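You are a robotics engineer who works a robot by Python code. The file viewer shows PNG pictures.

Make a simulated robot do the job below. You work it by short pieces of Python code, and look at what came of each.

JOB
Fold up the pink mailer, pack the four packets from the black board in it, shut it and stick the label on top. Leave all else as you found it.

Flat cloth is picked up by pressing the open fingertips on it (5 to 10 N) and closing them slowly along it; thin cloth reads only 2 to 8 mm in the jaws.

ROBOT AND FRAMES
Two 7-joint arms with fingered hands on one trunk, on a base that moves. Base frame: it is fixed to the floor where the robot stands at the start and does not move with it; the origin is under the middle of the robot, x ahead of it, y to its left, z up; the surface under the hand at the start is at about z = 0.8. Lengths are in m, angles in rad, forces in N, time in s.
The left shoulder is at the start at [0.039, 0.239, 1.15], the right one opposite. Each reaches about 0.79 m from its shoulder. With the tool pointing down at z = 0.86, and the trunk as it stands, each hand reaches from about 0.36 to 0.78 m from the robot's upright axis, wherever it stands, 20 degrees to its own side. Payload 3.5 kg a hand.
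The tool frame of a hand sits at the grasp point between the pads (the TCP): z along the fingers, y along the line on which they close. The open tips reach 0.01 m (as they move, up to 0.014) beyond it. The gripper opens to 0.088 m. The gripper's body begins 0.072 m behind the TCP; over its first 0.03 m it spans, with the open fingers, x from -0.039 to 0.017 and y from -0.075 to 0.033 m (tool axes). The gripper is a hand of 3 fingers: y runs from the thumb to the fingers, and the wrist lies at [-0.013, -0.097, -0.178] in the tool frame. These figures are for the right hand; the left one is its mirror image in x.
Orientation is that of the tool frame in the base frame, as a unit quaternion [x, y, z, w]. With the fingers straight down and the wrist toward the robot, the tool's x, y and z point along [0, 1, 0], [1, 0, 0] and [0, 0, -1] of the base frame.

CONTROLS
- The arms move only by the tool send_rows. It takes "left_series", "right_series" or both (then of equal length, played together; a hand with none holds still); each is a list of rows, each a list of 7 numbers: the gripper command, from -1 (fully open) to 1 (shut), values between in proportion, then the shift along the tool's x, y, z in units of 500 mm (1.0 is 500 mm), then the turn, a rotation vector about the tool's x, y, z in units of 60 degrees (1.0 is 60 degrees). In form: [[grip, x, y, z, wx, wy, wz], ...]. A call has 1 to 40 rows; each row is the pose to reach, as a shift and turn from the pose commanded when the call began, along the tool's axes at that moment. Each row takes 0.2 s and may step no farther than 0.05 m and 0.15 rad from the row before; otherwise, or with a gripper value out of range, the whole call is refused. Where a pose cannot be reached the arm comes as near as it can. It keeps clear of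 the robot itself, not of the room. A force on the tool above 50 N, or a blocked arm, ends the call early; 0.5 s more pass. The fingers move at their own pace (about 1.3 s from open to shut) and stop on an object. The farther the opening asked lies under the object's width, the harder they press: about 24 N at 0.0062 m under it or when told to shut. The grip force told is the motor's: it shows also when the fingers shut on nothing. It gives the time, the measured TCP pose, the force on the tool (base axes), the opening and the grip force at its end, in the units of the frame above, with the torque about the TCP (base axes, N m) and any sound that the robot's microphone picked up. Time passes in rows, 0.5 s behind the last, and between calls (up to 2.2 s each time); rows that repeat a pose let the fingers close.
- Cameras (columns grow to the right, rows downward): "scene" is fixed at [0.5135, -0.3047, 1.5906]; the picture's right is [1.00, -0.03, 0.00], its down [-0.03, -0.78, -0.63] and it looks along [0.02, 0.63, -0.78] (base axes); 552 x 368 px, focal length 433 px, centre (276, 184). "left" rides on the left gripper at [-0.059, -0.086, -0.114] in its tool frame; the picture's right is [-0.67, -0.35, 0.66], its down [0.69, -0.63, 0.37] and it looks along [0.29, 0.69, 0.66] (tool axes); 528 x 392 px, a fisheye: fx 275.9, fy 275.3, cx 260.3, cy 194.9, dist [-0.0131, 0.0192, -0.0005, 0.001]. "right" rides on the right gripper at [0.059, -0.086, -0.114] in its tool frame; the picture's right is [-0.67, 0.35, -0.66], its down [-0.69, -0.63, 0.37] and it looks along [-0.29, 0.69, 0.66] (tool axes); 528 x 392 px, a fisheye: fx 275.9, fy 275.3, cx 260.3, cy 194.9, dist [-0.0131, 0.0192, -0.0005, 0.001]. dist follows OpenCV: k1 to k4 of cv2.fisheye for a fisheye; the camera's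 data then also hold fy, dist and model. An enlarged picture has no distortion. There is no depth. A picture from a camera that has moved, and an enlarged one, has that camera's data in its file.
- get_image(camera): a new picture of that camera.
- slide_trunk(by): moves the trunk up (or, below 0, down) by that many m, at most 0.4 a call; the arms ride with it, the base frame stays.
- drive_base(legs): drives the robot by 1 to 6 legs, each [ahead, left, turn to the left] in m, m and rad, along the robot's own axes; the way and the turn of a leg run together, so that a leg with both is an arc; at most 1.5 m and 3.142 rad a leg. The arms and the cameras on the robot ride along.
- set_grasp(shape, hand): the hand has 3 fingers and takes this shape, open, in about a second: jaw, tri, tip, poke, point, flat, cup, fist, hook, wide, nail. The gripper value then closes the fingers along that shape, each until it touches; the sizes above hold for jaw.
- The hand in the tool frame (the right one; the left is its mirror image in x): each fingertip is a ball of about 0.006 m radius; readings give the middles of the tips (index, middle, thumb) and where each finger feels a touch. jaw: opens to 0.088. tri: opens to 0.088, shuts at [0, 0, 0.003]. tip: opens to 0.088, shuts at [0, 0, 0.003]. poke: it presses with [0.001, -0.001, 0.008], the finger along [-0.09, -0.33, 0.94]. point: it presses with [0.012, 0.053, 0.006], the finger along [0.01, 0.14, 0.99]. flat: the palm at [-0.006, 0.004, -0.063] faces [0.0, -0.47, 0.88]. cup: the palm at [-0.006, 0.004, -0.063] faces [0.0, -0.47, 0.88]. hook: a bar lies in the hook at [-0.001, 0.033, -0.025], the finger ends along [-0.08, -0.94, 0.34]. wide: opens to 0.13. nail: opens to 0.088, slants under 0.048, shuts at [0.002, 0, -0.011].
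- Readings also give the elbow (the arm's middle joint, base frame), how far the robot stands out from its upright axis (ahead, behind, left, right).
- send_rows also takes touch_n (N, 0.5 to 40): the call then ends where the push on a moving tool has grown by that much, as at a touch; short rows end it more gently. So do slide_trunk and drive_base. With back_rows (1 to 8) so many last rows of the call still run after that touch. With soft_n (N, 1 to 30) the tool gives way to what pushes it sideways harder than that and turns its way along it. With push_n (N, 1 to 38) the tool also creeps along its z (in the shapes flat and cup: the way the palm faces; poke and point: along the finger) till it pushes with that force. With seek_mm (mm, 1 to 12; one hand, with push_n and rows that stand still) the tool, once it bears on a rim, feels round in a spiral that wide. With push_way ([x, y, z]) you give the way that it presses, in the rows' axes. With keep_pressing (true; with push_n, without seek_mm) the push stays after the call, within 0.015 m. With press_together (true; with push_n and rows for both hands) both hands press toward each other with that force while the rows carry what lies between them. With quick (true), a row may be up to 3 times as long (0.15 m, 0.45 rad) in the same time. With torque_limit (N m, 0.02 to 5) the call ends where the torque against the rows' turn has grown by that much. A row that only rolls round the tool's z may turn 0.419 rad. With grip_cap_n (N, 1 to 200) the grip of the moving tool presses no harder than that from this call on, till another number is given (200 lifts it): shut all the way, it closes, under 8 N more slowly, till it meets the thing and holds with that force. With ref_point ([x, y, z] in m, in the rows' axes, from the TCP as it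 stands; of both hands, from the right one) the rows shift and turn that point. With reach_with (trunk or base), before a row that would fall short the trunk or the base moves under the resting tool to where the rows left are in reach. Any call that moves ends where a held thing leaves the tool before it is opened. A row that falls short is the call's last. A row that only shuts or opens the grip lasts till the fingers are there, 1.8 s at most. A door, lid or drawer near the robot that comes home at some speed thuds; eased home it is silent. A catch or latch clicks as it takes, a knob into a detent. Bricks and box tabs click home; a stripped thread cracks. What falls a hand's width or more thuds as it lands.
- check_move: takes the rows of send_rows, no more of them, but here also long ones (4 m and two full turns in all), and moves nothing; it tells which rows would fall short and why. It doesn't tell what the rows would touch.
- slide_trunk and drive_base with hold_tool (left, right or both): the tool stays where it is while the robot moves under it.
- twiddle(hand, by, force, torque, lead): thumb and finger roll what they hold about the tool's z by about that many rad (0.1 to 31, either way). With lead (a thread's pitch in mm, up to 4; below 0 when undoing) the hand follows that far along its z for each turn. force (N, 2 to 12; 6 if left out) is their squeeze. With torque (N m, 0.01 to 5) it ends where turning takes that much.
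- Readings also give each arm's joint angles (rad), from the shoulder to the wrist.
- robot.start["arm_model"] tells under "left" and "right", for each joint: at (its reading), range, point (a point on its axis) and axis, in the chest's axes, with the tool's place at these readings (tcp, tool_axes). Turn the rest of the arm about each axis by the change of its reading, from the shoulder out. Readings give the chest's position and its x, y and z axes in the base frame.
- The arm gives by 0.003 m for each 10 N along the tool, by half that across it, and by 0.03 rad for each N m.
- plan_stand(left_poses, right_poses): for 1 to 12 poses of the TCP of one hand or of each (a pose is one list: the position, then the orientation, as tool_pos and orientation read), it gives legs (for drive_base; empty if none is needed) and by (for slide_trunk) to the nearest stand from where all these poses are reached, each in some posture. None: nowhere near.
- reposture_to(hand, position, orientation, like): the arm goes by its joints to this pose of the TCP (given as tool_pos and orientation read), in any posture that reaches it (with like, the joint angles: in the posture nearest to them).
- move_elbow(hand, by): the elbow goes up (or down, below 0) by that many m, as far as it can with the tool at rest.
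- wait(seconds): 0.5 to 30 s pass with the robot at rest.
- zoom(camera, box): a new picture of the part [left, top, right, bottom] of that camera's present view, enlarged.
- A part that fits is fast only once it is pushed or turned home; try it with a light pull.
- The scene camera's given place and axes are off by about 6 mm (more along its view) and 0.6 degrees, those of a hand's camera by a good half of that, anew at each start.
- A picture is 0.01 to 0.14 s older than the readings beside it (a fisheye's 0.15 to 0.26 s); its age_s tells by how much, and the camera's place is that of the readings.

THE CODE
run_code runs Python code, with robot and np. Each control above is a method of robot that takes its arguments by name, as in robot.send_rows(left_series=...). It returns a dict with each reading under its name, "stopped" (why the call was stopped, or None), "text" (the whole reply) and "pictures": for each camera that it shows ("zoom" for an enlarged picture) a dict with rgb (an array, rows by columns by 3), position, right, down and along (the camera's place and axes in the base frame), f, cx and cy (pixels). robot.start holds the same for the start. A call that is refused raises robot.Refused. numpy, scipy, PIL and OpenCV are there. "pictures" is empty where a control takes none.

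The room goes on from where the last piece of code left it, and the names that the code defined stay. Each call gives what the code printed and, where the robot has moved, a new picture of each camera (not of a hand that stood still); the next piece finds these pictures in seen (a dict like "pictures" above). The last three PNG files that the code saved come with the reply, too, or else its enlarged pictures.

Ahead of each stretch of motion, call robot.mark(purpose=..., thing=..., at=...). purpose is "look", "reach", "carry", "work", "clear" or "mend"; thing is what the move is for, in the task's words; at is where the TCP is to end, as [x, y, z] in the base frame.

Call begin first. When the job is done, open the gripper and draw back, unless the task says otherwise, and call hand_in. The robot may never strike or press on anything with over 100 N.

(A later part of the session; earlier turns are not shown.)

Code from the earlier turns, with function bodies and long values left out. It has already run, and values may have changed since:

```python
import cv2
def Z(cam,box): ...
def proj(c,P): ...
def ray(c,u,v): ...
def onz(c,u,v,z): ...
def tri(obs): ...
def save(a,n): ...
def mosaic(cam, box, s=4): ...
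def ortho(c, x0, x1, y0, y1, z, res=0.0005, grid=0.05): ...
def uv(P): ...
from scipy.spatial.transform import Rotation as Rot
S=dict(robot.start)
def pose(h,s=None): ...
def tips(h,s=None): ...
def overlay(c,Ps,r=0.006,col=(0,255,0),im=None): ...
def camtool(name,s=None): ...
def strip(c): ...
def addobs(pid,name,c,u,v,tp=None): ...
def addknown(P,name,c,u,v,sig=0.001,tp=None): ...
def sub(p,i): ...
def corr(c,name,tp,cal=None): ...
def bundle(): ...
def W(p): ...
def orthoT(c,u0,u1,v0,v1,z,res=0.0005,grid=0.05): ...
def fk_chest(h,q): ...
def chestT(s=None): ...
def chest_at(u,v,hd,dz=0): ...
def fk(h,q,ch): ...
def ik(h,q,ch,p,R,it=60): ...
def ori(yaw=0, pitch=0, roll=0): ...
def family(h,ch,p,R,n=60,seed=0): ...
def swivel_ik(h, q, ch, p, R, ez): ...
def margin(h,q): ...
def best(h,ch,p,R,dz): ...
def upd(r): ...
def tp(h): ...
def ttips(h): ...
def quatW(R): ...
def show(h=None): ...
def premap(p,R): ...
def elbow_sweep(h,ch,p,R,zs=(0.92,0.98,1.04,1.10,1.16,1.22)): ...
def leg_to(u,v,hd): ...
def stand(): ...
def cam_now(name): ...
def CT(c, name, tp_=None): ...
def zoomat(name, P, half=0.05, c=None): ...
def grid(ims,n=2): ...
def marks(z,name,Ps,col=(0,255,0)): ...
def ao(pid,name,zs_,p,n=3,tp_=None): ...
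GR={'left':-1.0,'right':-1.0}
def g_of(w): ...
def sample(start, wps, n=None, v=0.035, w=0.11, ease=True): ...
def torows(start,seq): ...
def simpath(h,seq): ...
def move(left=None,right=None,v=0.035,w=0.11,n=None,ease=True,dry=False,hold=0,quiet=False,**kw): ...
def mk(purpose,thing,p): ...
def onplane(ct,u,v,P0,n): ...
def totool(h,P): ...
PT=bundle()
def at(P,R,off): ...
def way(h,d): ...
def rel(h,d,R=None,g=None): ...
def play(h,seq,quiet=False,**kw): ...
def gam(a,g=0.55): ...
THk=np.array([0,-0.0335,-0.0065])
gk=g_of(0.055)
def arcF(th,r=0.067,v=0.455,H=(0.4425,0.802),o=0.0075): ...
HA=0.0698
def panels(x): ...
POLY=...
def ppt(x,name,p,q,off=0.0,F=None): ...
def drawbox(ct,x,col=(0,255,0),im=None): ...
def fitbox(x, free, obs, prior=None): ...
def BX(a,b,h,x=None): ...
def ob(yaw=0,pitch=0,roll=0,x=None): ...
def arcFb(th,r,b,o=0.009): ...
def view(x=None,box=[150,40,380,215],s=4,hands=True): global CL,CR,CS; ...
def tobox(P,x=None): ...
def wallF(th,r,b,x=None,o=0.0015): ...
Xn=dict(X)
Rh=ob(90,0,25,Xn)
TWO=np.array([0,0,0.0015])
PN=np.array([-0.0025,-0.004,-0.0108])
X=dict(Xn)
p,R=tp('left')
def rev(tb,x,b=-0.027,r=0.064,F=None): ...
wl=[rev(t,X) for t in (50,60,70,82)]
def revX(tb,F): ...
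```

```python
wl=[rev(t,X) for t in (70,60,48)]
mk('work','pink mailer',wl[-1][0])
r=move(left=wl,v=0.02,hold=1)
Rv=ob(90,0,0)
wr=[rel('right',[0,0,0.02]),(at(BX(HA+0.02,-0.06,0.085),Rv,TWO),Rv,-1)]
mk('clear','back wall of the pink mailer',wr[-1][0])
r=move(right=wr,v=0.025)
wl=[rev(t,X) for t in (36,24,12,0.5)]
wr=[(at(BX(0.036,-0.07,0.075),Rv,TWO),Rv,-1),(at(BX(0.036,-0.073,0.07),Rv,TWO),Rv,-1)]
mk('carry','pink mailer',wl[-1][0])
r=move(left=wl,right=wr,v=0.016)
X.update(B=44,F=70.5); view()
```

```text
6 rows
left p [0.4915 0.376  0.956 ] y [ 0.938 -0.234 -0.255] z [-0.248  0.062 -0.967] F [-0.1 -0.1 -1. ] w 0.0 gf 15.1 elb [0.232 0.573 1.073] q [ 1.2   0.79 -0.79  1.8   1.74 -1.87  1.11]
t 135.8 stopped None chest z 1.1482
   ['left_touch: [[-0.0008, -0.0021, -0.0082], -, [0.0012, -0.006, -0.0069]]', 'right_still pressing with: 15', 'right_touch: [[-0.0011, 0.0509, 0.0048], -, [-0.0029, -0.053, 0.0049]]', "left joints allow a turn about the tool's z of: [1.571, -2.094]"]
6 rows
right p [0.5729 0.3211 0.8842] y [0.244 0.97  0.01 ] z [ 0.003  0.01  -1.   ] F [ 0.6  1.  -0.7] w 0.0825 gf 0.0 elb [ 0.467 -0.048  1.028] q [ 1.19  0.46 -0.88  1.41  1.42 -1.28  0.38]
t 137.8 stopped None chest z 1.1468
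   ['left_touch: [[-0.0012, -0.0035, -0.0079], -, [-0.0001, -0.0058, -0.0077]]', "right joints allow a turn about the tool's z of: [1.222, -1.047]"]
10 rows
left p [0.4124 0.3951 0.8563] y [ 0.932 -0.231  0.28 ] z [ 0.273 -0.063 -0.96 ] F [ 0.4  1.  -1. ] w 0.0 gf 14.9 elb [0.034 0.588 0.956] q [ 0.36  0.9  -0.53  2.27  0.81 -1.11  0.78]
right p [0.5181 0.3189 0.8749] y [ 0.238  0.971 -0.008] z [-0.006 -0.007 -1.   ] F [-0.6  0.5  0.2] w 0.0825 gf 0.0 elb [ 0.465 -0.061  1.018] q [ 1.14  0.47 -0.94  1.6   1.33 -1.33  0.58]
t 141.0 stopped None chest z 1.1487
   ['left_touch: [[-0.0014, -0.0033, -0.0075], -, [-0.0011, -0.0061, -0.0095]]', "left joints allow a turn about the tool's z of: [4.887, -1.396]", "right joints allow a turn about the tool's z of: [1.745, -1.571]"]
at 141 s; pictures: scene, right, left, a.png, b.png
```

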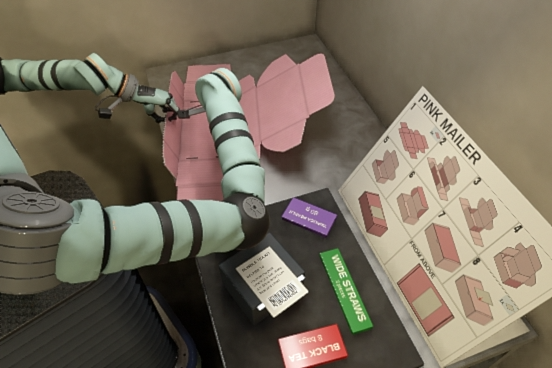

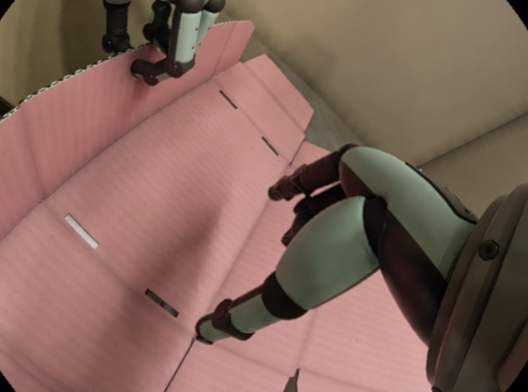

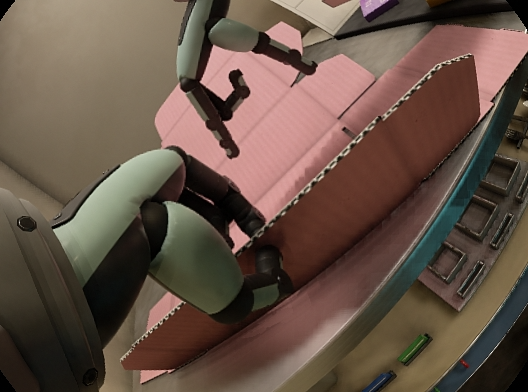

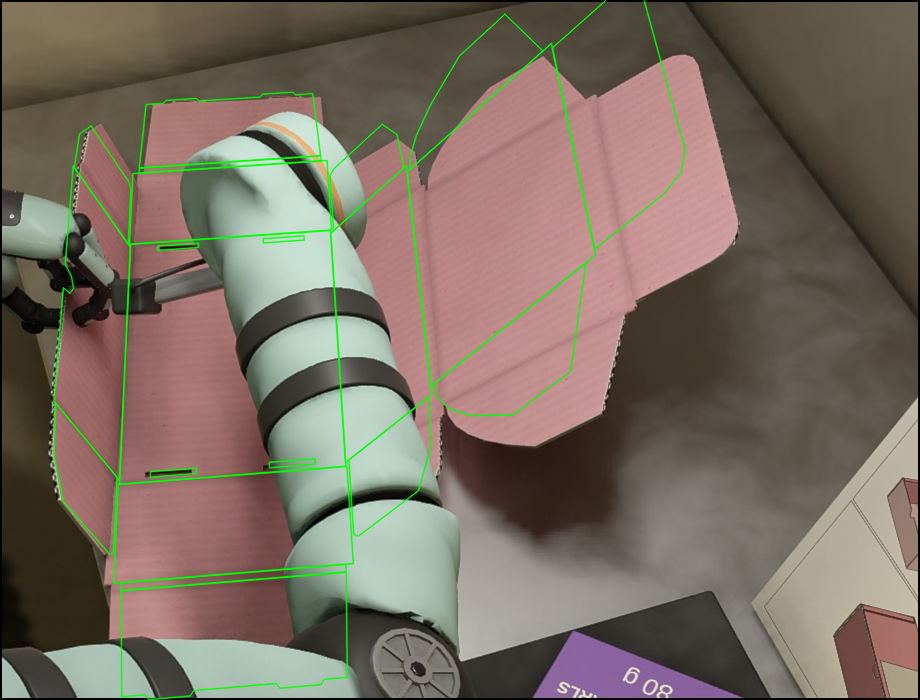

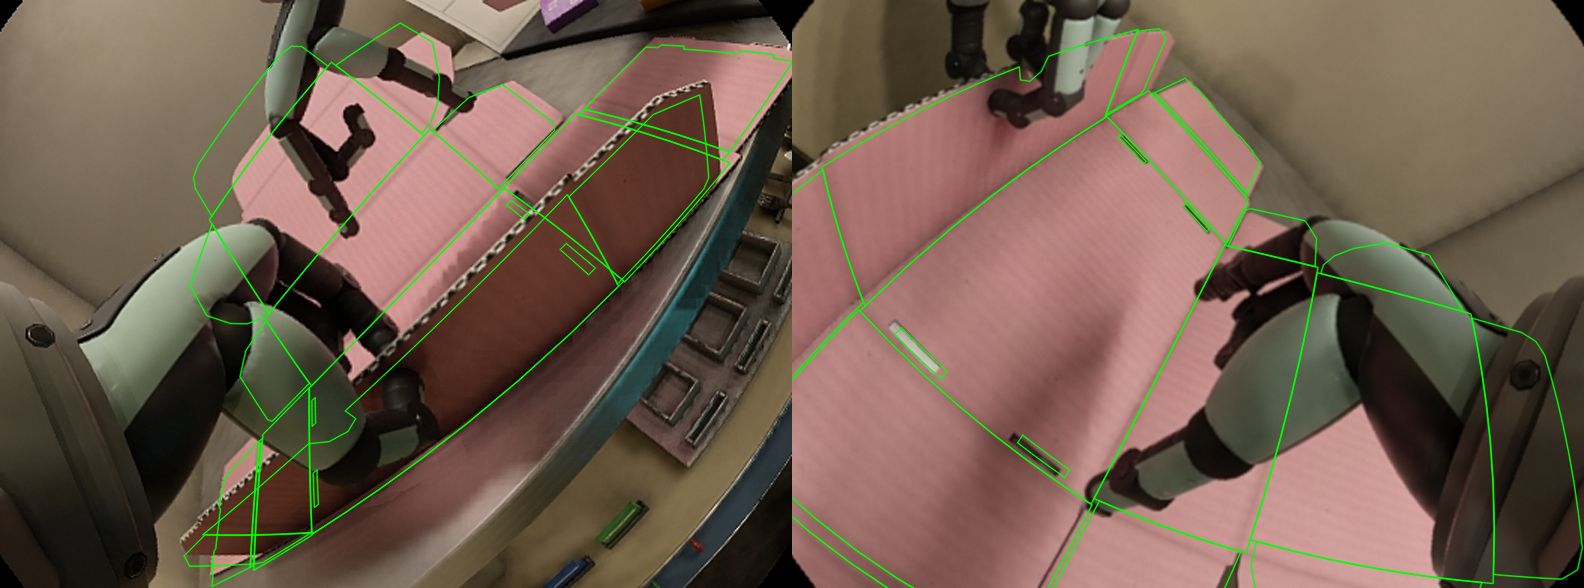

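```python
X=fitbox(dict(X,B=30),['u','v','yaw','F','B','lid'],[(CS,595,95,'lid',0.1345,0.103),(CS,637,306,'lid',0.1345,-0.103),(CS,543,56,'dL',0.069,0.103),(CS,603,413,'dR',0.069,0.103),(CS,537,447,'dR',0.069,0.059),(CS,146,474,'base',-0.051,-0.107),(CS,160,248,'base',-0.051,0.107),(CS,153,103,'iL',0.0765,-0.063),(CS,321,98,'iL',0.0765,0.063),(CS,105,585,'oR',0.0787,-0.0705),(CS,101,124,'eFL',0.065,0.059),(CR,892-792,324,'base',-0.051,-0.107),(CR,1062-792,472,'base',0.051,-0.107),(CL,709,83,'eFR',0.065,0.059)])
```

```text
{'u': 0.5, 'v': 0.3981, 'z': 0.8032, 'yaw': -15.3, 'F': 73.6, 'pitch': 0, 'roll': 0, 'B': 32.8, 'lid': -1.4} res mm [1.2 0.5 0.9 1.1 0.4 0.7 0.1 0.6 2.2 0.8 0.9 1.3 1.9 4.9]
at 141 s; pictures: none, as the robot has not moved
```

```python
Rv=ob(90,0.5,0)
mk('work','pink mailer',at(BX(0.036,-0.073,0.006),Rv,TWO))
r=move(right=[(at(BX(0.036,-0.073,0.016),Rv,TWO),Rv,-1)],v=0.025,quiet=True)
r=move(right=[(at(BX(0.036,-0.073,0.001),Rv,TWO),Rv,-1)],v=0.004,ease=False,touch_n=3,quiet=True)
r=upd(robot.send_rows(right_series=[[-1,0,0,0,0,0,0]]*3,push_n=16,keep_pressing=True)); show(); print(S.get('right_touch'),tobox(ttips('right')))
def chain(P,r,n=3):
    out=[]
    for a,b,ra,rb in zip(P[:-1],P[1:],r[:-1],r[1:]):
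        for f in np.arange(n)/n: out.append(np.r_[np.array(a)+(np.array(b)-a)*f,ra+(rb-ra)*f])
    return out+[np.r_[P[-1],r[-1]]]
def handballs(h,shape,w):
    # balls (x,y,z,r) in the tool frame, and their tags
    I=lambda ws,vs:np.array([np.interp(w,ws,[v[i] for v in vs]) for i in range(2)])
    if shape=='nail':
        ws=[0,0.04,0.06,0.088]
        ix=[I(ws,[(.034,-.029),(.0498,-.0355),(.049,-.034),(.044,-.031)]),I(ws,[(.020,-.017),(.041,-.0175),(.045,-.015),(.048,-.012)]),I(ws,[(.006,-.011),(.026,-.0113),(.036,-.004),(.0495,.002)])]
        tb=[I(ws,[(-.030,-.046),(-.036,-.046),(-.036,-.046),(-.034,-.045)]),I(ws,[(-.026,-.020),(-.044,-.020),(-.048,-.020),(-.045,-.019)]),I(ws,[(-.007,-.011),(-.026,-.0115),(-.036,-.004),(-.05,.001)])]
        md=[(-.012,.030,-.029),(-.009,.011,-.027),(-.008,-.003,-.04)]; xi=0.001
    else:
        ws=[0,0.088]
        ix=[I(ws,[(.022,-.026),(.044,-.031)]),I(ws,[(.014,-.009),(.048,-.012)]),I(ws,[(.006,.003),(.049,.002)])]
        tb=[I(ws,[(-.021,-.044),(-.034,-.045)]),I(ws,[(-.015,-.016),(-.045,-.019)]),I(ws,[(-.007,.003),(-.05,.001)])]
        md=[(x,)+tuple(p) for x,p in zip((-.015,-.012,-.009),ix)]; xi=0.004
    B=[];T=[]
    def add(bs,t): B.extend(bs);T.extend([t]*len(bs))
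    c=chain([(0.002,.026,-.06)]+[(xi,)+tuple(p) for p in ix],[.009,.0075,.007,.006]); add(c[:-2],'index'); add(c[-2:],'indextip')
    c=chain([(-.017,.026,-.06)]+md,[.009,.0075,.007,.006]); add(c[:-2],'middle'); add(c[-2:],'middletip')
    c=chain([(0,-.0236,-.0723)]+[(0,)+tuple(p) for p in tb],[.0135,.010,.0075,.0062]); add(c[:-2],'thumb'); add(c[-2:],'thumbtip')
    for x in(-0.002,-0.018): add(chain([(x,.016,-.067),(x-0.002,-.035,-.097)],[.012,.016],4),'palm')
    for a in np.arange(10)*0.628:
        for s_ in (0.0,0.018): add([np.r_[np.array([-.013,-.047,-.111])-s_*np.array([0,.6,.8])+0.027*(np.cos(a)*np.array([1,0,0])+np.sin(a)*np.array([0,.8,-.6])),0.011]],'flange')
    add([(-.013,-.076,-.15,.04),(-.013,-.097,-.178,.048)],'wrist')
    add([(.062,-.093,-.121,.021),(.035,-.077,-.128,.012),(.05,-.095,-.145,.012)],'camera')
    B=np.array(B,float)
    if h=='left': B[:,0]*=-1
    return B,np.array(T)
def worldballs(h,p,R,shape,w,q=None,ch=None):
    B,T=handballs(h,shape,w); Bw=np.c_[p+B[:,:3]@R.T,B[:,3]]
    if q is not None:
        P=fk(h,q,ch or chestT())[2]; ex=np.array(chain([p+R@B[T=='wrist'][1,:3],P[3],P[1]],[0.045,0.055,0.055],6))
        Bw=np.vstack([Bw,ex[1:]]); T=np.r_[T,['arm']*(len(ex)-1)]
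    return Bw,T
def drawballs(ct,B,im=None,col=(0,255,255)):
    im=ct['rgb'].copy() if im is None else im
    for b in B:
        d=(b[:3]-ct['position'])@ct['along']
        if d>0.03:
            q=proj(ct,b[:3])[0]
            if np.abs(q).max()<4000: cv2.circle(im,(int(q[0]*16),int(q[1]*16)),int(16*b[3]*ct['f']/d),col,1,cv2.LINE_AA,4)
    return im
CS=CT(mosaic('scene',[40,30,330,240],4),'scene'); im=CS['rgb'].copy()
for h in ['left','right']: im=drawballs(CS,worldballs(h,*tp(h),'nail',0 if h=='left' else 0.088,np.array(S[h+'_joint angles']))[0],im)
save(im,'a.png')
```

```text
left p [0.4119 0.3932 0.8561] y [ 0.931 -0.233  0.282] z [ 0.274 -0.065 -0.96 ] F [ 0.8  0.4 -2.1] w 0.0 gf 15.3 elb [0.039 0.586 0.954] q [ 0.36  0.9  -0.54  2.26  0.81 -1.1   0.78]
right p [0.5158 0.3186 0.8083] y [0.269 0.963 0.002] z [ 0.002  0.001 -1.   ] F [-0.9 -2.  15.5] w 0.0736 gf 0.1 elb [ 0.445 -0.059  0.984] q [ 1.03  0.42 -0.98  1.51  1.16 -1.19  0.51]
t 144.7 stopped None chest z 1.1483
[[0.001, 0.0513, 0.0044], None, [0.0017, -0.057, 0.0047]] [[ 0.037  -0.022   0.0045]
 [ 0.0444 -0.0749  0.0456]
 [ 0.0364 -0.1242  0.0048]]
at 149 s; pictures: scene, right, a.png
```

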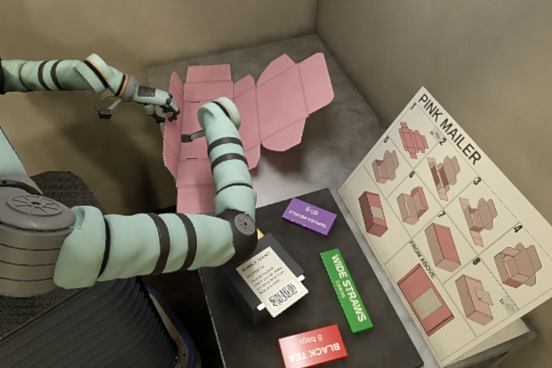

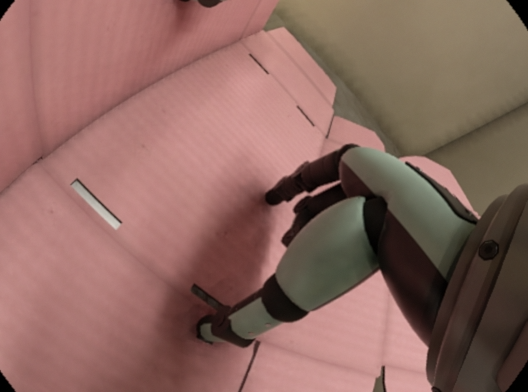

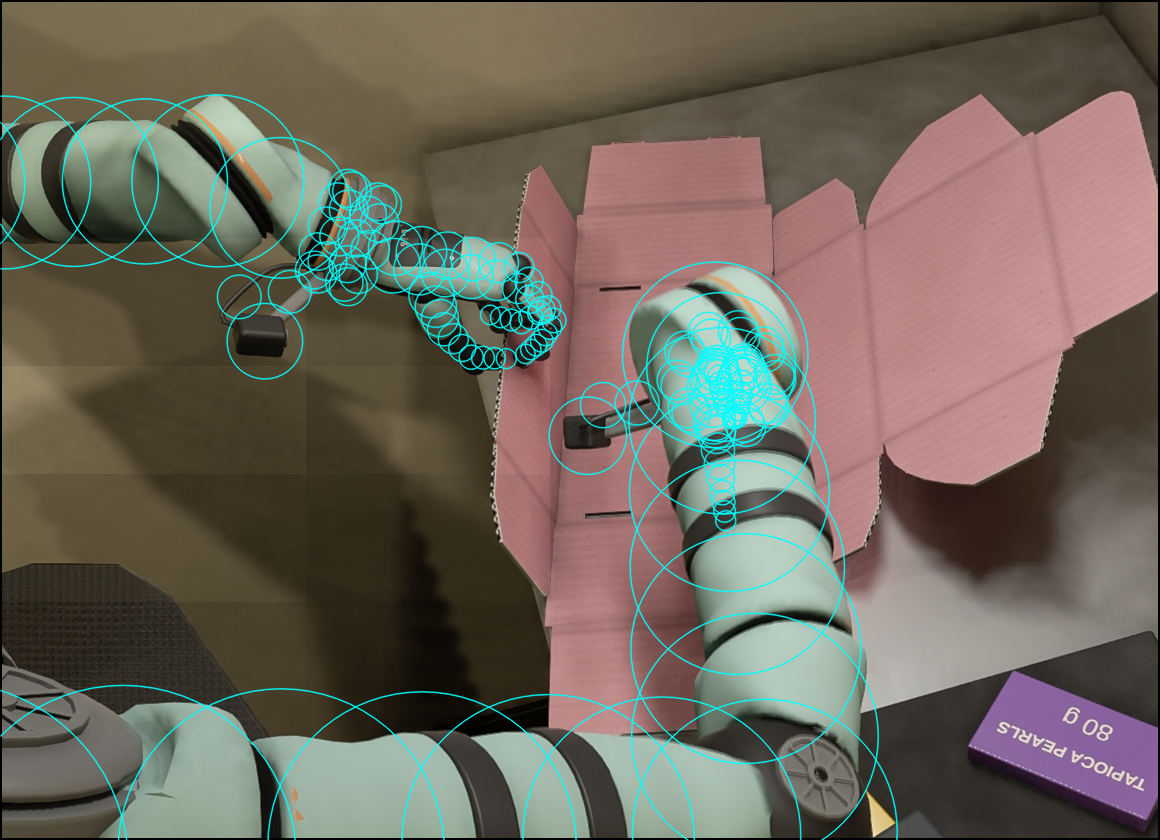

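```python
from matplotlib.path import Path as MPath
```

```text
Traceback (most recent call last):
  File "code59", line 1, in <module>
    from matplotlib.path import Path as MPath
ModuleNotFoundError: No module named 'matplotlib'
at 149 s; pictures: none, as the robot has not moved
```

```python
def polydist(pq,poly):
    A=np.array(poly);Bp=np.roll(A,-1,0);d=Bp-A
    t=np.clip(((pq[:,None]-A)*d).sum(2)/(d*d).sum(1),0,1); D=np.linalg.norm(pq[:,None]-(A+t[...,None]*d),axis=2).min(1)
    c=((A[:,1]>pq[:,None,1])!=(Bp[:,1]>pq[:,None,1]))&(pq[:,None,0]<d[:,0]*(pq[:,None,1]-A[:,1])/np.where(d[:,1]==0,1e-12,d[:,1])+A[:,0])
    return np.where(c.sum(1)%2==1,0,D)
def paneldist(B,x,names=None):
    F=panels(x); out={}
    for k in (names or POLY):
        o,d,l,n=F[k]; q=B[:,:3]-o
        out[k]=np.hypot(polydist(np.c_[q@d,q@l],POLY[k]),np.maximum(np.abs(q@n+0.0015)-0.0015,0))-B[:,3]
    return out
def prism(B,poly,z1): return np.hypot(polydist(B[:,:2],poly),np.maximum(B[:,2]-z1,0))-B[:,3]
PU={k:uv(v) for k,v in PT.items()}
ed=PU['lab2']+PU['lab3']-PU['lab1']-PU['lab4']; ed[2]=0; ed/=np.linalg.norm(ed); es=np.array([-ed[1],ed[0],0]); LC=(PU['lab1']+PU['lab2']+PU['lab3']+PU['lab4'])/4
ROOM={'board':([(0.382,0.105),(0.715,0.105),(0.715,-0.35),(0.382,-0.35)],0.813),
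 'disp':([tuple((LC+ed*a+es*b)[:2]) for a,b in [(-0.088,-0.062),(0.038,-0.062),(0.038,0.062),(-0.088,0.062)]],0.893),
 'label':([tuple(PU['lab%d'%i][:2]) for i in (1,2,3,4)],0.893),
 'pur':([tuple(PU['pur%d'%i][:2]) for i in (1,2,3,4)],0.83),'yel':([tuple(PU['yel%d'%i][:2]) for i in (1,2,3,4)],0.83),'grn':([tuple(PU['grn%d'%i][:2]) for i in (1,2,3,4)],0.83),
 'table':([(0.38,0.71),(0.96,0.71),(0.96,-0.37),(0.38,-0.37)],0.80)}
def roomdist(B):
    out={k:prism(B,*v) for k,v in ROOM.items()}
    out['lwall']=0.715-B[:,1]-B[:,3]; out['bwall']=0.96-B[:,0]-B[:,3]
    n=np.array([-np.cos(0.45),0,np.sin(0.45)]); dn=(B[:,:3]-[0.73,0,0.8])@n
    out['sheet']=np.hypot(np.maximum(dn,0),np.maximum(B[:,1]-0.095,0))-B[:,3]
    return out
def worldballs(h,p,R,shape,w,q=None,ch=None):
    B,T=handballs(h,shape,w); Bw=np.c_[p+B[:,:3]@R.T,B[:,3]]
    if q is not None:
        P=fk(h,q,ch or chestT())[2]; ex=np.array(chain([p+R@B[T=='wrist'][1,:3],P[3],P[1]],[0.036,0.05,0.05],6))
        Bw=np.vstack([Bw,ex[1:]]); T=np.r_[T,['arm']*(len(ex)-1)]
    return Bw,T
def w_of(g): return 0.044*(1-g)
def nowballs(h): return worldballs(h,*tp(h),'nail' if S[h+'_shape']=='nail' else 'jaw',w_of(GR[h]),np.array(S[h+'_joint angles']))
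def clear(h,wp,x,shape=None,other=None,q=None,lim=0.012,ch=None):
    p,R,g=wp; shape=shape or ('nail' if S[h+'_shape']=='nail' else 'jaw'); ch=ch or chestT()
    q,e=ik(h,np.array(S[h+'_joint angles']) if q is None else q,ch,p,R)
    B,T=worldballs(h,p,R,shape,w_of(g),q,ch); D=dict(paneldist(B,x),**roomdist(B))
    if other is not None:
        dd=np.linalg.norm(B[:,None,:3]-other[0][None,:,:3],axis=2)-B[:,None,3]-other[0][None,:,3]
        for t in set(other[1]): D['other_'+t]=dd[:,other[1]==t].min(1)
    out=[]
    for k,d in D.items():
        for t in set(T):
            m=d[T==t].min()
            if m<lim: out.append((round(float(m*1000)),str(t),str(k)))
    return q,e,sorted(out)
def preview(h,wps,xs,shape=None,other=None,lim=0.008,q=None,ch=None,nmax=7):
    for i,wp in enumerate(wps):
        q,e,o=clear(h,wp,xs[i] if isinstance(xs,list) else xs,shape,other,q,lim,ch)
        print(i,'err %.4f m %.2f'%(e,margin(h,q)),np.round(q,1),' '.join('%s/%s:%d'%(b,c,a) for a,b,c in o[:nmax]))
    return q
ths=[72,85,100,115,130,142,152]
wl=[]
for th in ths:
    R=ob(0,np.interp(th,[72,110,152],[20,40,48])); wl.append((at(arcFb(th,0.064,-0.027),R,THk),R,gk))
preview('left',wl,[dict(X,F=t) for t in ths],other=nowballs('right'),lim=0.015)
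move(left=wl,v=0.012,dry=True)
```

```text
0 err 0.0000 m 0.29 [ 0.4  0.9 -0.5  2.2  0.8 -1.   0.7] thumbtip/F:0 thumb/F:8
1 err 0.0000 m 0.30 [ 0.3  0.8 -0.5  2.2  0.7 -0.9  0.7] thumbtip/F:0 thumb/F:11
2 err 0.0000 m 0.35 [ 0.3  0.8 -0.5  2.2  0.6 -0.7  0.6] thumbtip/F:-1 thumb/F:12
3 err 0.0000 m 0.41 [ 0.3  0.7 -0.5  2.1  0.4 -0.5  0.5] thumbtip/F:-1 thumb/F:11
4 err 0.0000 m 0.48 [ 0.3  0.7 -0.5  2.   0.4 -0.4  0.5] thumbtip/F:-1 thumb/F:9
5 err 0.0000 m 0.54 [ 0.3  0.6 -0.5  2.   0.3 -0.4  0.5] thumbtip/F:-1 thumb/F:6
6 err 0.0000 m 0.59 [ 0.3  0.6 -0.5  1.9  0.3 -0.3  0.4] thumbtip/F:-1 thumb/F:4 indextip/other_index:15
10 rows every row is in reach
left fingertips at the last pose, as now bent (base frame): [[0.358, 0.503, 0.87], [0.326, 0.513, 0.894], [0.35, 0.505, 0.862]]
left {'margin': np.float64(0.26), 'err': np.float64(0.0001), 'vmax': np.float64(0.587), 'elb_zmin': np.float64(0.892), 'q': array([ 0.28,  0.59, -0.5 ,  1.92,  0.31, -0.28,  0.42])}
at 151 s; pictures: scene
```

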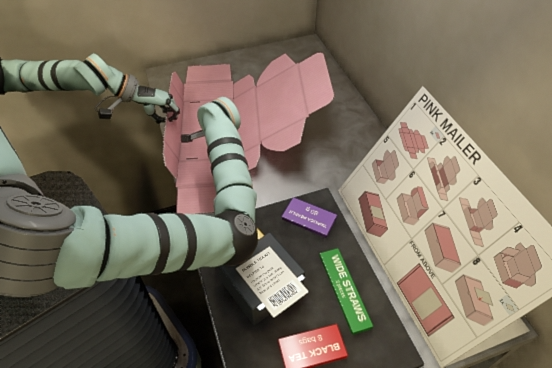

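```python
mk('work','front wall of the pink mailer',wl[-1][0])
r=move(left=wl[:1],n=4,ease=False,quiet=True)
r=move(left=wl[1:],v=0.013,hold=2); print(tobox(ttips('left')))
c1=CT(cam_now('right'),'right')
save(cv2.resize(drawbox(c1,dict(X,F=152)),None,fx=1.5,fy=1.5),'c.png')
wb=[]
for th in [130,105,78]:
    R=ob(0,np.interp(th,[78,110,152],[25,40,48])); wb.append((at(arcFb(th,0.066,-0.027),R,THk),R,gk))
mk('clear','front wall of the pink mailer',wb[-1][0])
r=move(left=wb,v=0.02,hold=1)
X['F']=87; view()
```

```text
8 rows
left p [0.4964 0.3724 0.8659] y [ 0.645 -0.185  0.741] z [ 0.713 -0.202 -0.671] F [-9.3  3.7 10.5] w 0.0542 gf 0.0 elb [0.041 0.523 0.896] q [ 0.29  0.61 -0.5   1.95  0.34 -0.3   0.42]
t 155.5 stopped None chest z 1.1493
   ['left_mean force: [-10.73, 0.14, 9.01]', 'left_touch: [-, -, [0.0033, -0.0301, -0.0011]]', 'right_mean force: [4.48, 0.02, 15.76]', 'right_still pressing with: 16', 'right_touch: [[0.0027, 0.0469, 0.0076], -, [0.0028, -0.0526, 0.0052]]', "left joints allow a turn about the tool's z of: [4.538, -0.698]"]
[[ 0.0202 -0.0258  0.0918]
 [-0.0284 -0.0182  0.0875]
 [-0.0258 -0.024   0.0443]]
6 rows
left p [0.4406 0.3854 0.8717] y [ 0.872 -0.235  0.429] z [ 0.413 -0.118 -0.903] F [-1.3 -0.1 -0.1] w 0.0548 gf 0.0 elb [0.037 0.572 0.937] q [ 0.34  0.82 -0.5   2.21  0.7  -0.92  0.67]
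t 158.8 stopped None chest z 1.148
   ['left_touch: [-, -, [-0.0006, -0.0274, -0.0058]]', 'right_still pressing with: 16', 'right_touch: [[0.0023, 0.0469, 0.0078], -, [0.0019, -0.0523, 0.0078]]', "left joints allow a turn about the tool's z of: [0.524, -1.222]"]
at 163 s; pictures: scene, left, c.png, a.png, b.png
```

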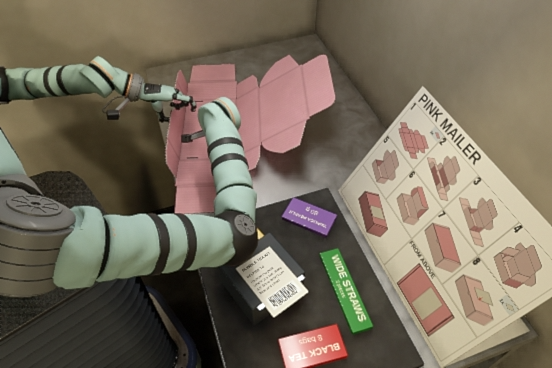

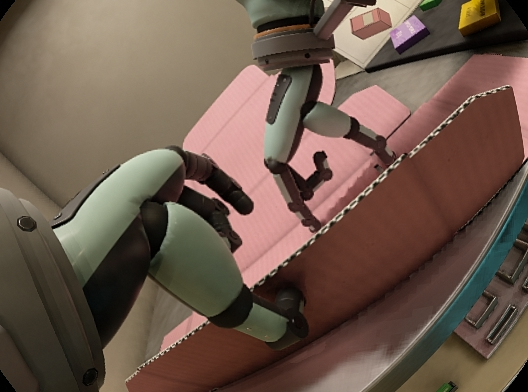

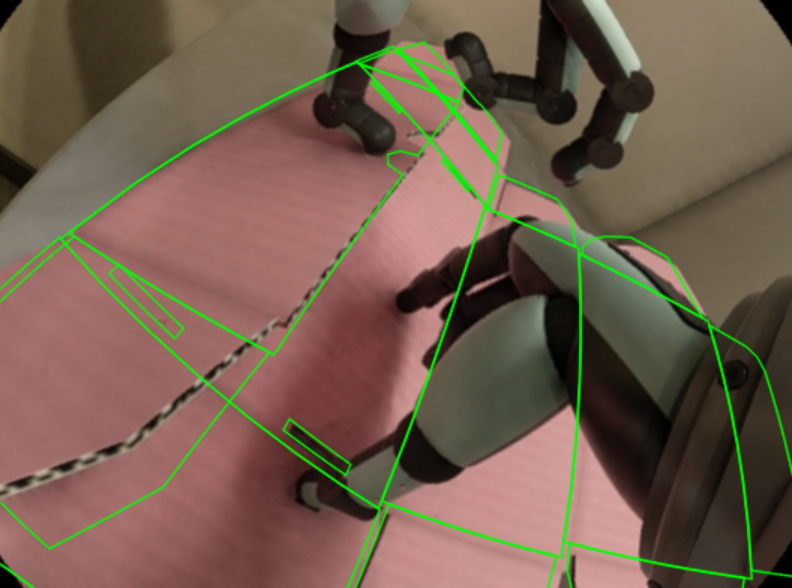

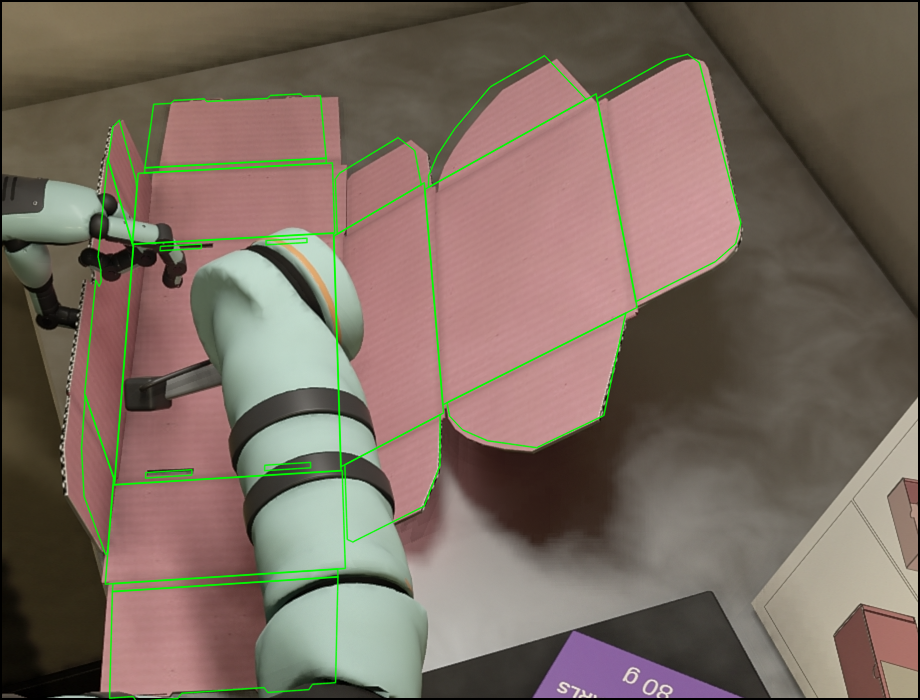

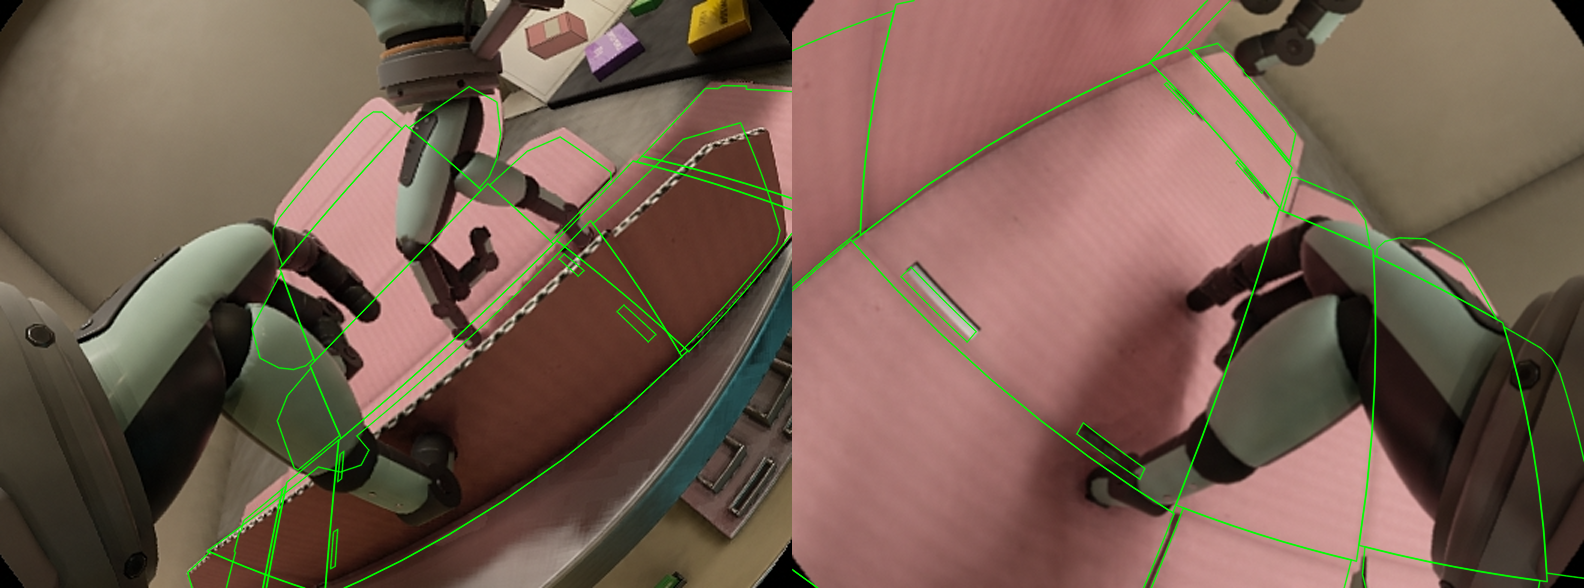

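```python
X=fitbox(dict(X,F=80),['u','v','yaw','F','B'],[(CS,606,99,'lid',0.1345,0.103),(CS,637,312,'lid',0.1345,-0.103),(CS,556,59,'dL',0.069,0.103),(CS,600,418,'dR',0.069,0.103),(CS,146,473,'base',-0.051,-0.107),(CS,172,102,'iL',0.0765,-0.063),(CS,338,98,'iL',0.0765,0.063),(CS,102,583,'oR',0.0787,-0.0705),(CS,113,123,'eFL',0.065,0.059),(CS,67,493,'eFR',0.065,0.059),(CR,910-792,267,'base',-0.051,-0.107),(CR,975-792,335,'base',-0.0225,-0.107)])
X['lid']=0
def axesB(x=None):
    t=np.radians((x or X)['yaw']); return np.array([np.cos(t),np.sin(t),0]),np.array([-np.sin(t),np.cos(t),0]),np.array([0,0,1.])
def pushB(th,r,b,p,lam,shape='nail'):
    A,Bb,Zz=axesB(); t=np.radians(th); d=A*np.cos(t)+Zz*np.sin(t); m=Zz*np.cos(t)-A*np.sin(t)
    pp=np.radians(p); z=-d*np.cos(pp)+Bb*np.sin(pp); y=np.cross(z,m); R=np.stack([m,y,z],1)
    wd=R@np.array([0,-0.5,-0.87]); R=Rot.from_rotvec(np.radians(lam)*np.cross(wd,-m)).as_matrix()@R
    P=BX(HA,b,0)+r*d-0.0095*m
    return (at(P,R,[0.001,0,-0.011] if shape=='nail' else [0.004,0.004,0.003]),R,1.0)
plan=[(33,0.185,-0.10,45,8),(45,0.165,-0.095,45,15),(60,0.135,-0.085,42,20),(75,0.105,-0.08,38,22),(90,0.08,-0.075,34,24),(105,0.068,-0.075,30,28),(120,0.068,-0.075,28,36),(132,0.068,-0.075,28,44)]
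Rhold=ob(-15,8); JT=np.array([0,0,0.003])
hold=(at(BX(-0.035,-0.06,0.006),Rhold,JT),Rhold,g_of(0.02))
preview('left',[hold]*3,[dict(X,B=t) for t in (120,126,132)],shape='jaw',lim=0.015)
qh=ik('left',np.array(S['left_joint angles']),chestT(),hold[0],hold[1])[0]; OH=worldballs('left',hold[0],hold[1],'jaw',0.02,qh)
wr=[pushB(*a) for a in plan]
preview('right',wr,[dict(X,B=a[0]) for a in plan],other=OH,lim=0.015)
```

```text
{'u': 0.504, 'v': 0.3967, 'z': 0.8032, 'yaw': -17.1, 'F': 75.1, 'pitch': 0, 'roll': 0, 'B': 33.7, 'lid': -1.4} res mm [1.3 0.5 0.9 2.  0.3 1.2 1.5 1.2 3.  3.9 1.  0.6]
0 err 0.0000 m 0.56 [ 0.7  0.8 -0.8  2.   1.1 -1.   0.4] thumbtip/base:-2 thumbtip/table:1 indextip/base:2 middletip/base:2 indextip/table:6 middletip/table:6 thumb/F:8
1 err 0.0000 m 0.56 [ 0.7  0.8 -0.8  2.   1.1 -1.   0.4] thumbtip/base:-2 thumbtip/table:1 indextip/base:2 middletip/base:2 indextip/table:6 middletip/table:6 thumb/F:8
2 err 0.0000 m 0.56 [ 0.7  0.8 -0.8  2.   1.1 -1.   0.4] thumbtip/base:-2 wrist/tuck:-1 thumbtip/table:1 indextip/base:2 middletip/base:2 middle/lid:5 indextip/table:6
0 err 0.0001 m 0.21 [ 1.   0.3 -0.2  0.4  2.6 -1.3 -0.5] index/lid:-1 index/tuck:-1 indextip/lid:0 thumbtip/dR:2 thumbtip/lid:2 indextip/dR:3 thumb/dR:3
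1 err 0.0002 m 0.26 [ 0.9  0.3 -0.3  0.7  2.6 -1.3 -0.6] index/lid:-2 indextip/lid:-1 index/tuck:2 thumbtip/lid:2 thumbtip/dR:3 thumb/dR:4 arm/disp:5
2 err 0.0001 m 0.39 [ 0.9  0.3 -0.3  0.9  2.5 -1.2 -0.7] index/lid:-2 indextip/lid:-1 thumbtip/lid:2 arm/disp:4 thumb/dR:6 thumb/lid:6 thumbtip/dR:6
3 err 0.0001 m 0.59 [ 0.8  0.4 -0.4  1.1  2.3 -1.1 -0.7] index/lid:-2 indextip/lid:-1 arm/disp:2 thumbtip/lid:3 arm/label:5 thumb/lid:6 thumb/dR:7
4 err 0.0001 m 0.82 [ 0.8  0.4 -0.6  1.3  2.  -1.  -0.7] index/lid:-2 indextip/lid:-1 indextip/B:2 thumbtip/B:3 thumbtip/lid:3 arm/disp:4 thumb/B:6
5 err 0.0001 m 0.87 [ 0.9  0.5 -0.7  1.4  1.8 -1.  -0.6] index/lid:-3 index/B:-2 indextip/B:-2 indextip/lid:-1 thumbtip/B:3 thumb/B:7 thumbtip/lid:10
6 err 0.0000 m 0.88 [ 1.   0.5 -0.8  1.5  1.7 -1.  -0.5] index/lid:-3 index/B:-2 indextip/B:-2 indextip/lid:-1 thumbtip/B:3 thumb/B:9 middle/lid:10
7 err 0.0000 m 0.87 [ 1.   0.5 -0.9  1.5  1.6 -1.1 -0.5] index/lid:-4 index/B:-3 indextip/B:-2 indextip/lid:-2 thumbtip/B:3 index/other_middle:9 middle/lid:9
at 163 s; pictures: none, as the robot has not moved
```

```python
def pushB(th,r,b,p,l1,l2,shape='nail'):
    A,Bb,Zz=axesB(); t=np.radians(th); d=A*np.cos(t)+Zz*np.sin(t); m=Zz*np.cos(t)-A*np.sin(t)
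    pp=np.radians(p); z=-d*np.cos(pp)+Bb*np.sin(pp); y=np.cross(z,m); R=np.stack([m,y,z],1)
    R=Rot.from_rotvec(np.radians(l2)*np.cross(-Bb,-m)).as_matrix()@Rot.from_rotvec(np.radians(l1)*np.cross(d,-m)).as_matrix()@R
    P=BX(HA,b,0)+r*d-0.0098*m
    return (at(P,R,[0.001,0,-0.011] if shape=='nail' else [0.004,0.004,0.003]),R,1.0)
plan=[(33,0.185,-0.10,42,10,0),(45,0.165,-0.095,40,15,0),(60,0.135,-0.085,35,20,2),(75,0.105,-0.08,28,22,4),(90,0.08,-0.075,22,24,6),(105,0.068,-0.075,18,28,4),(120,0.068,-0.075,15,36,0),(130,0.068,-0.075,15,44,0)]
wr=[pushB(*a) for a in plan]
for dz in (0,0.06):
    q0,e=swivel_ik('right',np.array(S['right_joint angles']),chestT(),*tp('right'),0.984+dz+0.03)
    q=q0
    for wp,a in zip(wr,plan):
        q,e,o=clear('right',wp,dict(X,B=a[0]),other=OH,q=q,lim=0.025)
        print(a[0],round(e,4),np.round(q,1),np.round(fk('right',q,chestT())[2][3],2),[c for c in o if 'tip' not in c[1] and c[1] not in('index','thumb','middle')][:5],[c for c in o if c[1]=='index'][:1])
```

```text
33 0.0001 [ 1.   0.4 -0.5  0.6  2.6 -1.1 -0.3] [ 0.45 -0.07  0.98] [(20, 'arm', 'disp'), (21, 'palm', 'tuck'), (23, 'arm', 'label')] [(2, 'index', 'lid')]
45 0.0 [ 0.9  0.5 -0.5  1.   2.5 -0.9 -0.2] [ 0.44 -0.11  0.97] [(16, 'palm', 'dR'), (16, 'palm', 'lid'), (19, 'arm', 'disp'), (19, 'palm', 'tuck'), (20, 'arm', 'label')] [(3, 'index', 'lid')]
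60 0.0001 [ 0.9  0.5 -0.6  1.2  2.4 -0.8 -0.2] [ 0.44 -0.12  0.97] [(10, 'flange', 'dR'), (15, 'palm', 'dR'), (17, 'palm', 'lid')] [(4, 'index', 'lid')]
75 0.0001 [ 1.   0.6 -0.8  1.3  2.2 -0.8 -0.2] [ 0.45 -0.12  0.99] [(15, 'flange', 'dR'), (20, 'camera', 'dR'), (20, 'palm', 'dR'), (20, 'palm', 'lid')] [(3, 'index', 'lid')]
90 0.0002 [ 1.   0.6 -0.9  1.4  1.9 -0.7 -0.1] [ 0.46 -0.12  1.01] [(12, 'camera', 'dR'), (22, 'palm', 'lid'), (23, 'flange', 'dR'), (25, 'palm', 'dR')] [(3, 'index', 'lid')]
105 0.0 [ 1.1  0.7 -1.1  1.5  1.5 -0.6  0.2] [ 0.47 -0.11  1.04] [(5, 'camera', 'dR'), (25, 'palm', 'lid')] [(3, 'index', 'B')]
120 0.0 [ 1.1  0.7 -1.2  1.6  1.1 -0.7  0.6] [ 0.47 -0.11  1.03] [(1, 'camera', 'dR')] [(5, 'index', 'B')]
130 0.0 [ 1.1  0.6 -1.2  1.7  1.  -0.7  0.7] [ 0.47 -0.11  1.03] [(8, 'camera', 'dR')] [(6, 'index', 'B')]
33 0.0 [ 1.   0.5 -0.6  0.6  2.8 -1.1 -0.3] [ 0.45 -0.08  0.99] [(21, 'palm', 'tuck')] [(2, 'index', 'lid')]
45 0.0 [ 0.9  0.6 -0.7  1.   2.7 -0.8 -0.3] [ 0.45 -0.12  0.98] [(16, 'palm', 'dR'), (16, 'palm', 'lid'), (19, 'palm', 'tuck'), (21, 'flange', 'dR')] [(3, 'index', 'lid')]
60 0.0001 [ 1.   0.6 -0.8  1.2  2.5 -0.7 -0.4] [ 0.45 -0.13  0.99] [(10, 'flange', 'dR'), (15, 'palm', 'dR'), (17, 'palm', 'lid')] [(4, 'index', 'lid')]
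75 0.0002 [ 1.   0.7 -0.9  1.3  2.3 -0.7 -0.3] [ 0.46 -0.13  1.01] [(15, 'flange', 'dR'), (20, 'camera', 'dR'), (20, 'palm', 'dR'), (20, 'palm', 'lid')] [(3, 'index', 'lid')]
90 0.0 [ 1.2  0.7 -1.2  1.4  2.1 -0.6 -0.3] [ 0.47 -0.12  1.04] [(12, 'camera', 'dR'), (22, 'palm', 'lid'), (23, 'flange', 'dR'), (25, 'palm', 'dR')] [(3, 'index', 'lid')]
105 0.0 [ 1.4  0.7 -1.5  1.5  1.6 -0.3  0.2] [ 0.49 -0.1   1.1 ] [(5, 'camera', 'dR'), (25, 'palm', 'lid')] [(3, 'index', 'B')]
120 0.0 [ 1.3  0.7 -1.4  1.7  1.  -0.5  0.8] [ 0.49 -0.1   1.08] [(1, 'camera', 'dR')] [(5, 'index', 'B')]
130 0.0 [ 1.3  0.7 -1.4  1.7  0.9 -0.6  0.9] [ 0.49 -0.1   1.07] [(8, 'camera', 'dR')] [(6, 'index', 'B')]
at 163 s; pictures: none, as the robot has not moved
```

```python
X['F']=79
Rhold=ob(0,1); JT=np.array([0,0,0.004]); gh=g_of(0.03)
R1=ob(0,10)
w1=[(at(arcFb(70,0.088,-0.02),ob(0,20),THk),ob(0,20),gk),(BX(-0.075,-0.03,0.105),R1,-0.6)]
w2=[(at(BX(-0.04,-0.075,0.095),Rhold,JT),Rhold,gh),(at(BX(-0.036,-0.08,0.05),Rhold,JT),Rhold,gh),(at(BX(-0.036,-0.08,0.016),Rhold,JT),Rhold,gh)]
OR=nowballs('right')
preview('left',w1,X,other=OR,lim=0.015); preview('left',w2,X,shape='jaw',other=OR,lim=0.015)
move(left=w1+w2,dry=True)
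```

```text
0 err 0.0000 m 0.27 [ 0.4  1.  -0.5  2.2  0.9 -1.   0.7] 
1 err 0.0000 m 0.25 [ 0.6  1.  -0.6  2.3  1.1 -1.3  0.9] 
0 err 0.0000 m 0.36 [ 0.8  0.7 -0.7  2.2  1.3 -1.7  1. ] 
1 err 0.0000 m 0.42 [ 0.7  0.7 -0.7  2.1  1.1 -1.6  1. ] thumb/F:14 thumbtip/F:15
2 err 0.0000 m 0.48 [ 0.7  0.7 -0.7  2.   1.  -1.5  0.9] thumb/F:8 thumbtip/F:9 thumbtip/base:11 indextip/base:12 middletip/base:12 thumbtip/table:14 indextip/table:15
8 rows every row is in reach
left fingertips at the last pose, as now bent (base frame): [[0.356, 0.453, 0.829], [0.319, 0.459, 0.861], [0.288, 0.451, 0.828]]
left {'margin': np.float64(0.25), 'err': np.float64(0.0001), 'vmax': np.float64(0.609), 'elb_zmin': np.float64(0.957), 'q': array([ 0.71,  0.72, -0.81,  2.04,  1.  , -1.42,  0.94])}
at 165 s; pictures: scene
```

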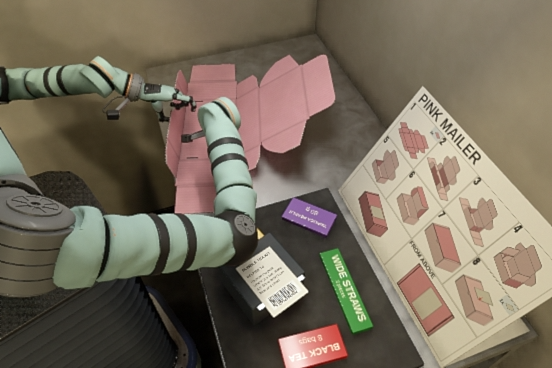

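```python
mk('reach','pink mailer',w2[-1][0])
r=move(left=w1,v=0.025,quiet=True)
r=upd(robot.set_grasp(shape='jaw',hand='left')); GR['left']=-1
r=move(left=w2,v=0.022,grip_cap_n=200,quiet=True)
r=move(left=[(at(BX(-0.036,-0.08,0.001),Rhold,JT),Rhold,gh)],v=0.004,ease=False,touch_n=3,quiet=True)
mk('work','pink mailer',tp('left')[0])
r=upd(robot.send_rows(left_series=[[gh,0,0,0,0,0,0]]*3,push_n=16,keep_pressing=True)); show(); print(S.get('left_touch'),tobox(ttips('left')))
def rpose(a,b,h,R,off=TWO): return at(BX(a,b,h),R,off)
Rv=ob(90,0); R2=ob(88,20,10); Pn=pushB(33,0.185,-0.09,42,10,0)
A_,B_,Z_=axesB()
wt=[(tp('right')[0]+[0,0,0.025],tp('right')[1],-1),(rpose(0.04,-0.16,0.07,Rv),Rv,-0.3),(rpose(0.11,-0.225,0.085,R2),R2,0.5),(Pn[0]-0.105*B_-0.016*Z_+0.006*A_,Pn[1],1.0),(Pn[0]-0.05*B_-0.014*Z_+0.008*A_,Pn[1],1.0),(Pn[0]-0.012*Z_+0.008*A_,Pn[1],1.0)]
seq=sample(tp('right')+(-1,),wt,v=0.035,w=0.12)
OH=nowballs('left'); q=None
for wp in seq:
    q,e,o=clear('right',wp,X,other=OH,q=q,lim=0.02); print(round(e,4),np.round(q,1),np.round(fk('right',q,chestT())[2][3],2),o[:4])
```

```text
left p [0.4458 0.3299 0.8132] y [ 0.955 -0.295  0.014] z [ 0.013 -0.004 -1.   ] F [-1.5  0.4 18.2] w 0.0316 gf 0.1 elb [0.143 0.559 0.957] q [ 0.7   0.71 -0.83  2.02  0.98 -1.4   0.93]
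right p [0.5157 0.3176 0.8097] y [0.265 0.964 0.016] z [ 0.01   0.014 -1.   ] F [ 1.2 -0.5 15.6] w 0.0718 gf 0.0 elb [ 0.446 -0.061  0.981] q [ 1.02  0.42 -0.97  1.51  1.16 -1.17  0.5 ]
t 173.3 stopped None chest z 1.1481
[None, None, [-0.0018, -0.0254, 0.0095]] [[-0.0144 -0.0862  0.007 ]
 [-0.0155 -0.0719  0.0074]
 [-0.0579 -0.0798  0.0078]]
0.0 [ 1.   0.4 -1.   1.5  1.2 -1.2  0.5] [ 0.45 -0.06  0.99] [(16, 'indextip', 'base'), (16, 'thumbtip', 'oR'), (17, 'thumbtip', 'base'), (19, 'thumbtip', 'table')]
0.0 [ 1.   0.5 -0.9  1.7  1.2 -1.3  0.6] [ 0.45 -0.09  0.99] []
0.0 [ 1.   0.6 -0.9  1.8  1.3 -1.3  0.7] [ 0.45 -0.12  1.  ] []
0.0 [ 1.   0.7 -0.9  1.9  1.3 -1.4  0.7] [ 0.46 -0.15  1.01] []
0.0001 [ 0.9  0.8 -0.8  2.   1.3 -1.2  0.6] [ 0.44 -0.19  1.  ] []
0.0001 [ 0.8  0.9 -0.7  2.   1.3 -1.   0.5] [ 0.42 -0.22  1.  ] []
0.0001 [ 0.7  1.  -0.6  2.   1.4 -0.9  0.3] [ 0.41 -0.25  1.  ] []
0.0001 [ 0.6  1.  -0.6  1.9  1.6 -0.8  0.1] [ 0.4  -0.26  1.  ] []
0.0 [ 0.6  0.9 -0.6  1.8  1.8 -0.8  0. ] [ 0.4  -0.26  0.99] []
0.0 [ 0.6  0.9 -0.6  1.7  1.9 -0.8 -0.1] [ 0.4  -0.25  0.99] []
0.0 [ 0.6  0.9 -0.5  1.6  2.1 -0.8 -0.2] [ 0.4  -0.24  0.98] []
0.0 [ 0.6  0.8 -0.5  1.5  2.2 -0.9 -0.2] [ 0.4  -0.23  0.97] [(19, 'middle', 'dR')]
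0.0 [ 0.6  0.8 -0.5  1.4  2.3 -0.9 -0.2] [ 0.4  -0.21  0.96] [(12, 'index', 'dR'), (15, 'middle', 'dR'), (16, 'arm', 'disp'), (17, 'arm', 'label')]
0.0 [ 0.7  0.7 -0.4  1.3  2.4 -1.  -0.2] [ 0.4  -0.2   0.96] [(5, 'arm', 'disp'), (7, 'arm', 'label'), (9, 'index', 'dR'), (16, 'indextip', 'dR')]
0.0 [ 0.7  0.7 -0.4  1.1  2.5 -1.1 -0.2] [ 0.41 -0.18  0.95] [(-3, 'arm', 'disp'), (-3, 'arm', 'label'), (14, 'index', 'dR'), (17, 'indextip', 'dR')]
0.0 [ 0.7  0.6 -0.4  1.   2.6 -1.1 -0.2] [ 0.41 -0.16  0.95] [(-11, 'arm', 'disp'), (-10, 'arm', 'label')]
0.0 [ 0.8  0.5 -0.4  0.9  2.6 -1.2 -0.2] [ 0.42 -0.14  0.96] [(-12, 'arm', 'disp'), (-4, 'arm', 'label'), (18, 'wrist', 'pur'), (20, 'flange', 'pur')]
0.0001 [ 0.9  0.5 -0.4  0.7  2.6 -1.2 -0.3] [ 0.44 -0.1   0.97] [(0, 'arm', 'disp'), (6, 'arm', 'label'), (15, 'wrist', 'pur'), (17, 'thumb', 'dR')]
0.0001 [ 1.   0.4 -0.4  0.4  2.6 -1.2 -0.3] [ 0.45 -0.06  0.99] [(16, 'thumb', 'dR'), (16, 'wrist', 'sheet'), (17, 'thumbtip', 'dR'), (18, 'flange', 'sheet')]
0.0024 [ 1.2  0.3 -0.4  0.2  2.7 -1.3 -0.4] [ 0.46 -0.02  1.02] [(12, 'wrist', 'sheet'), (15, 'thumb', 'dR'), (16, 'thumb', 'lid'), (17, 'flange', 'sheet')]
at 174 s; pictures: scene, left
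```

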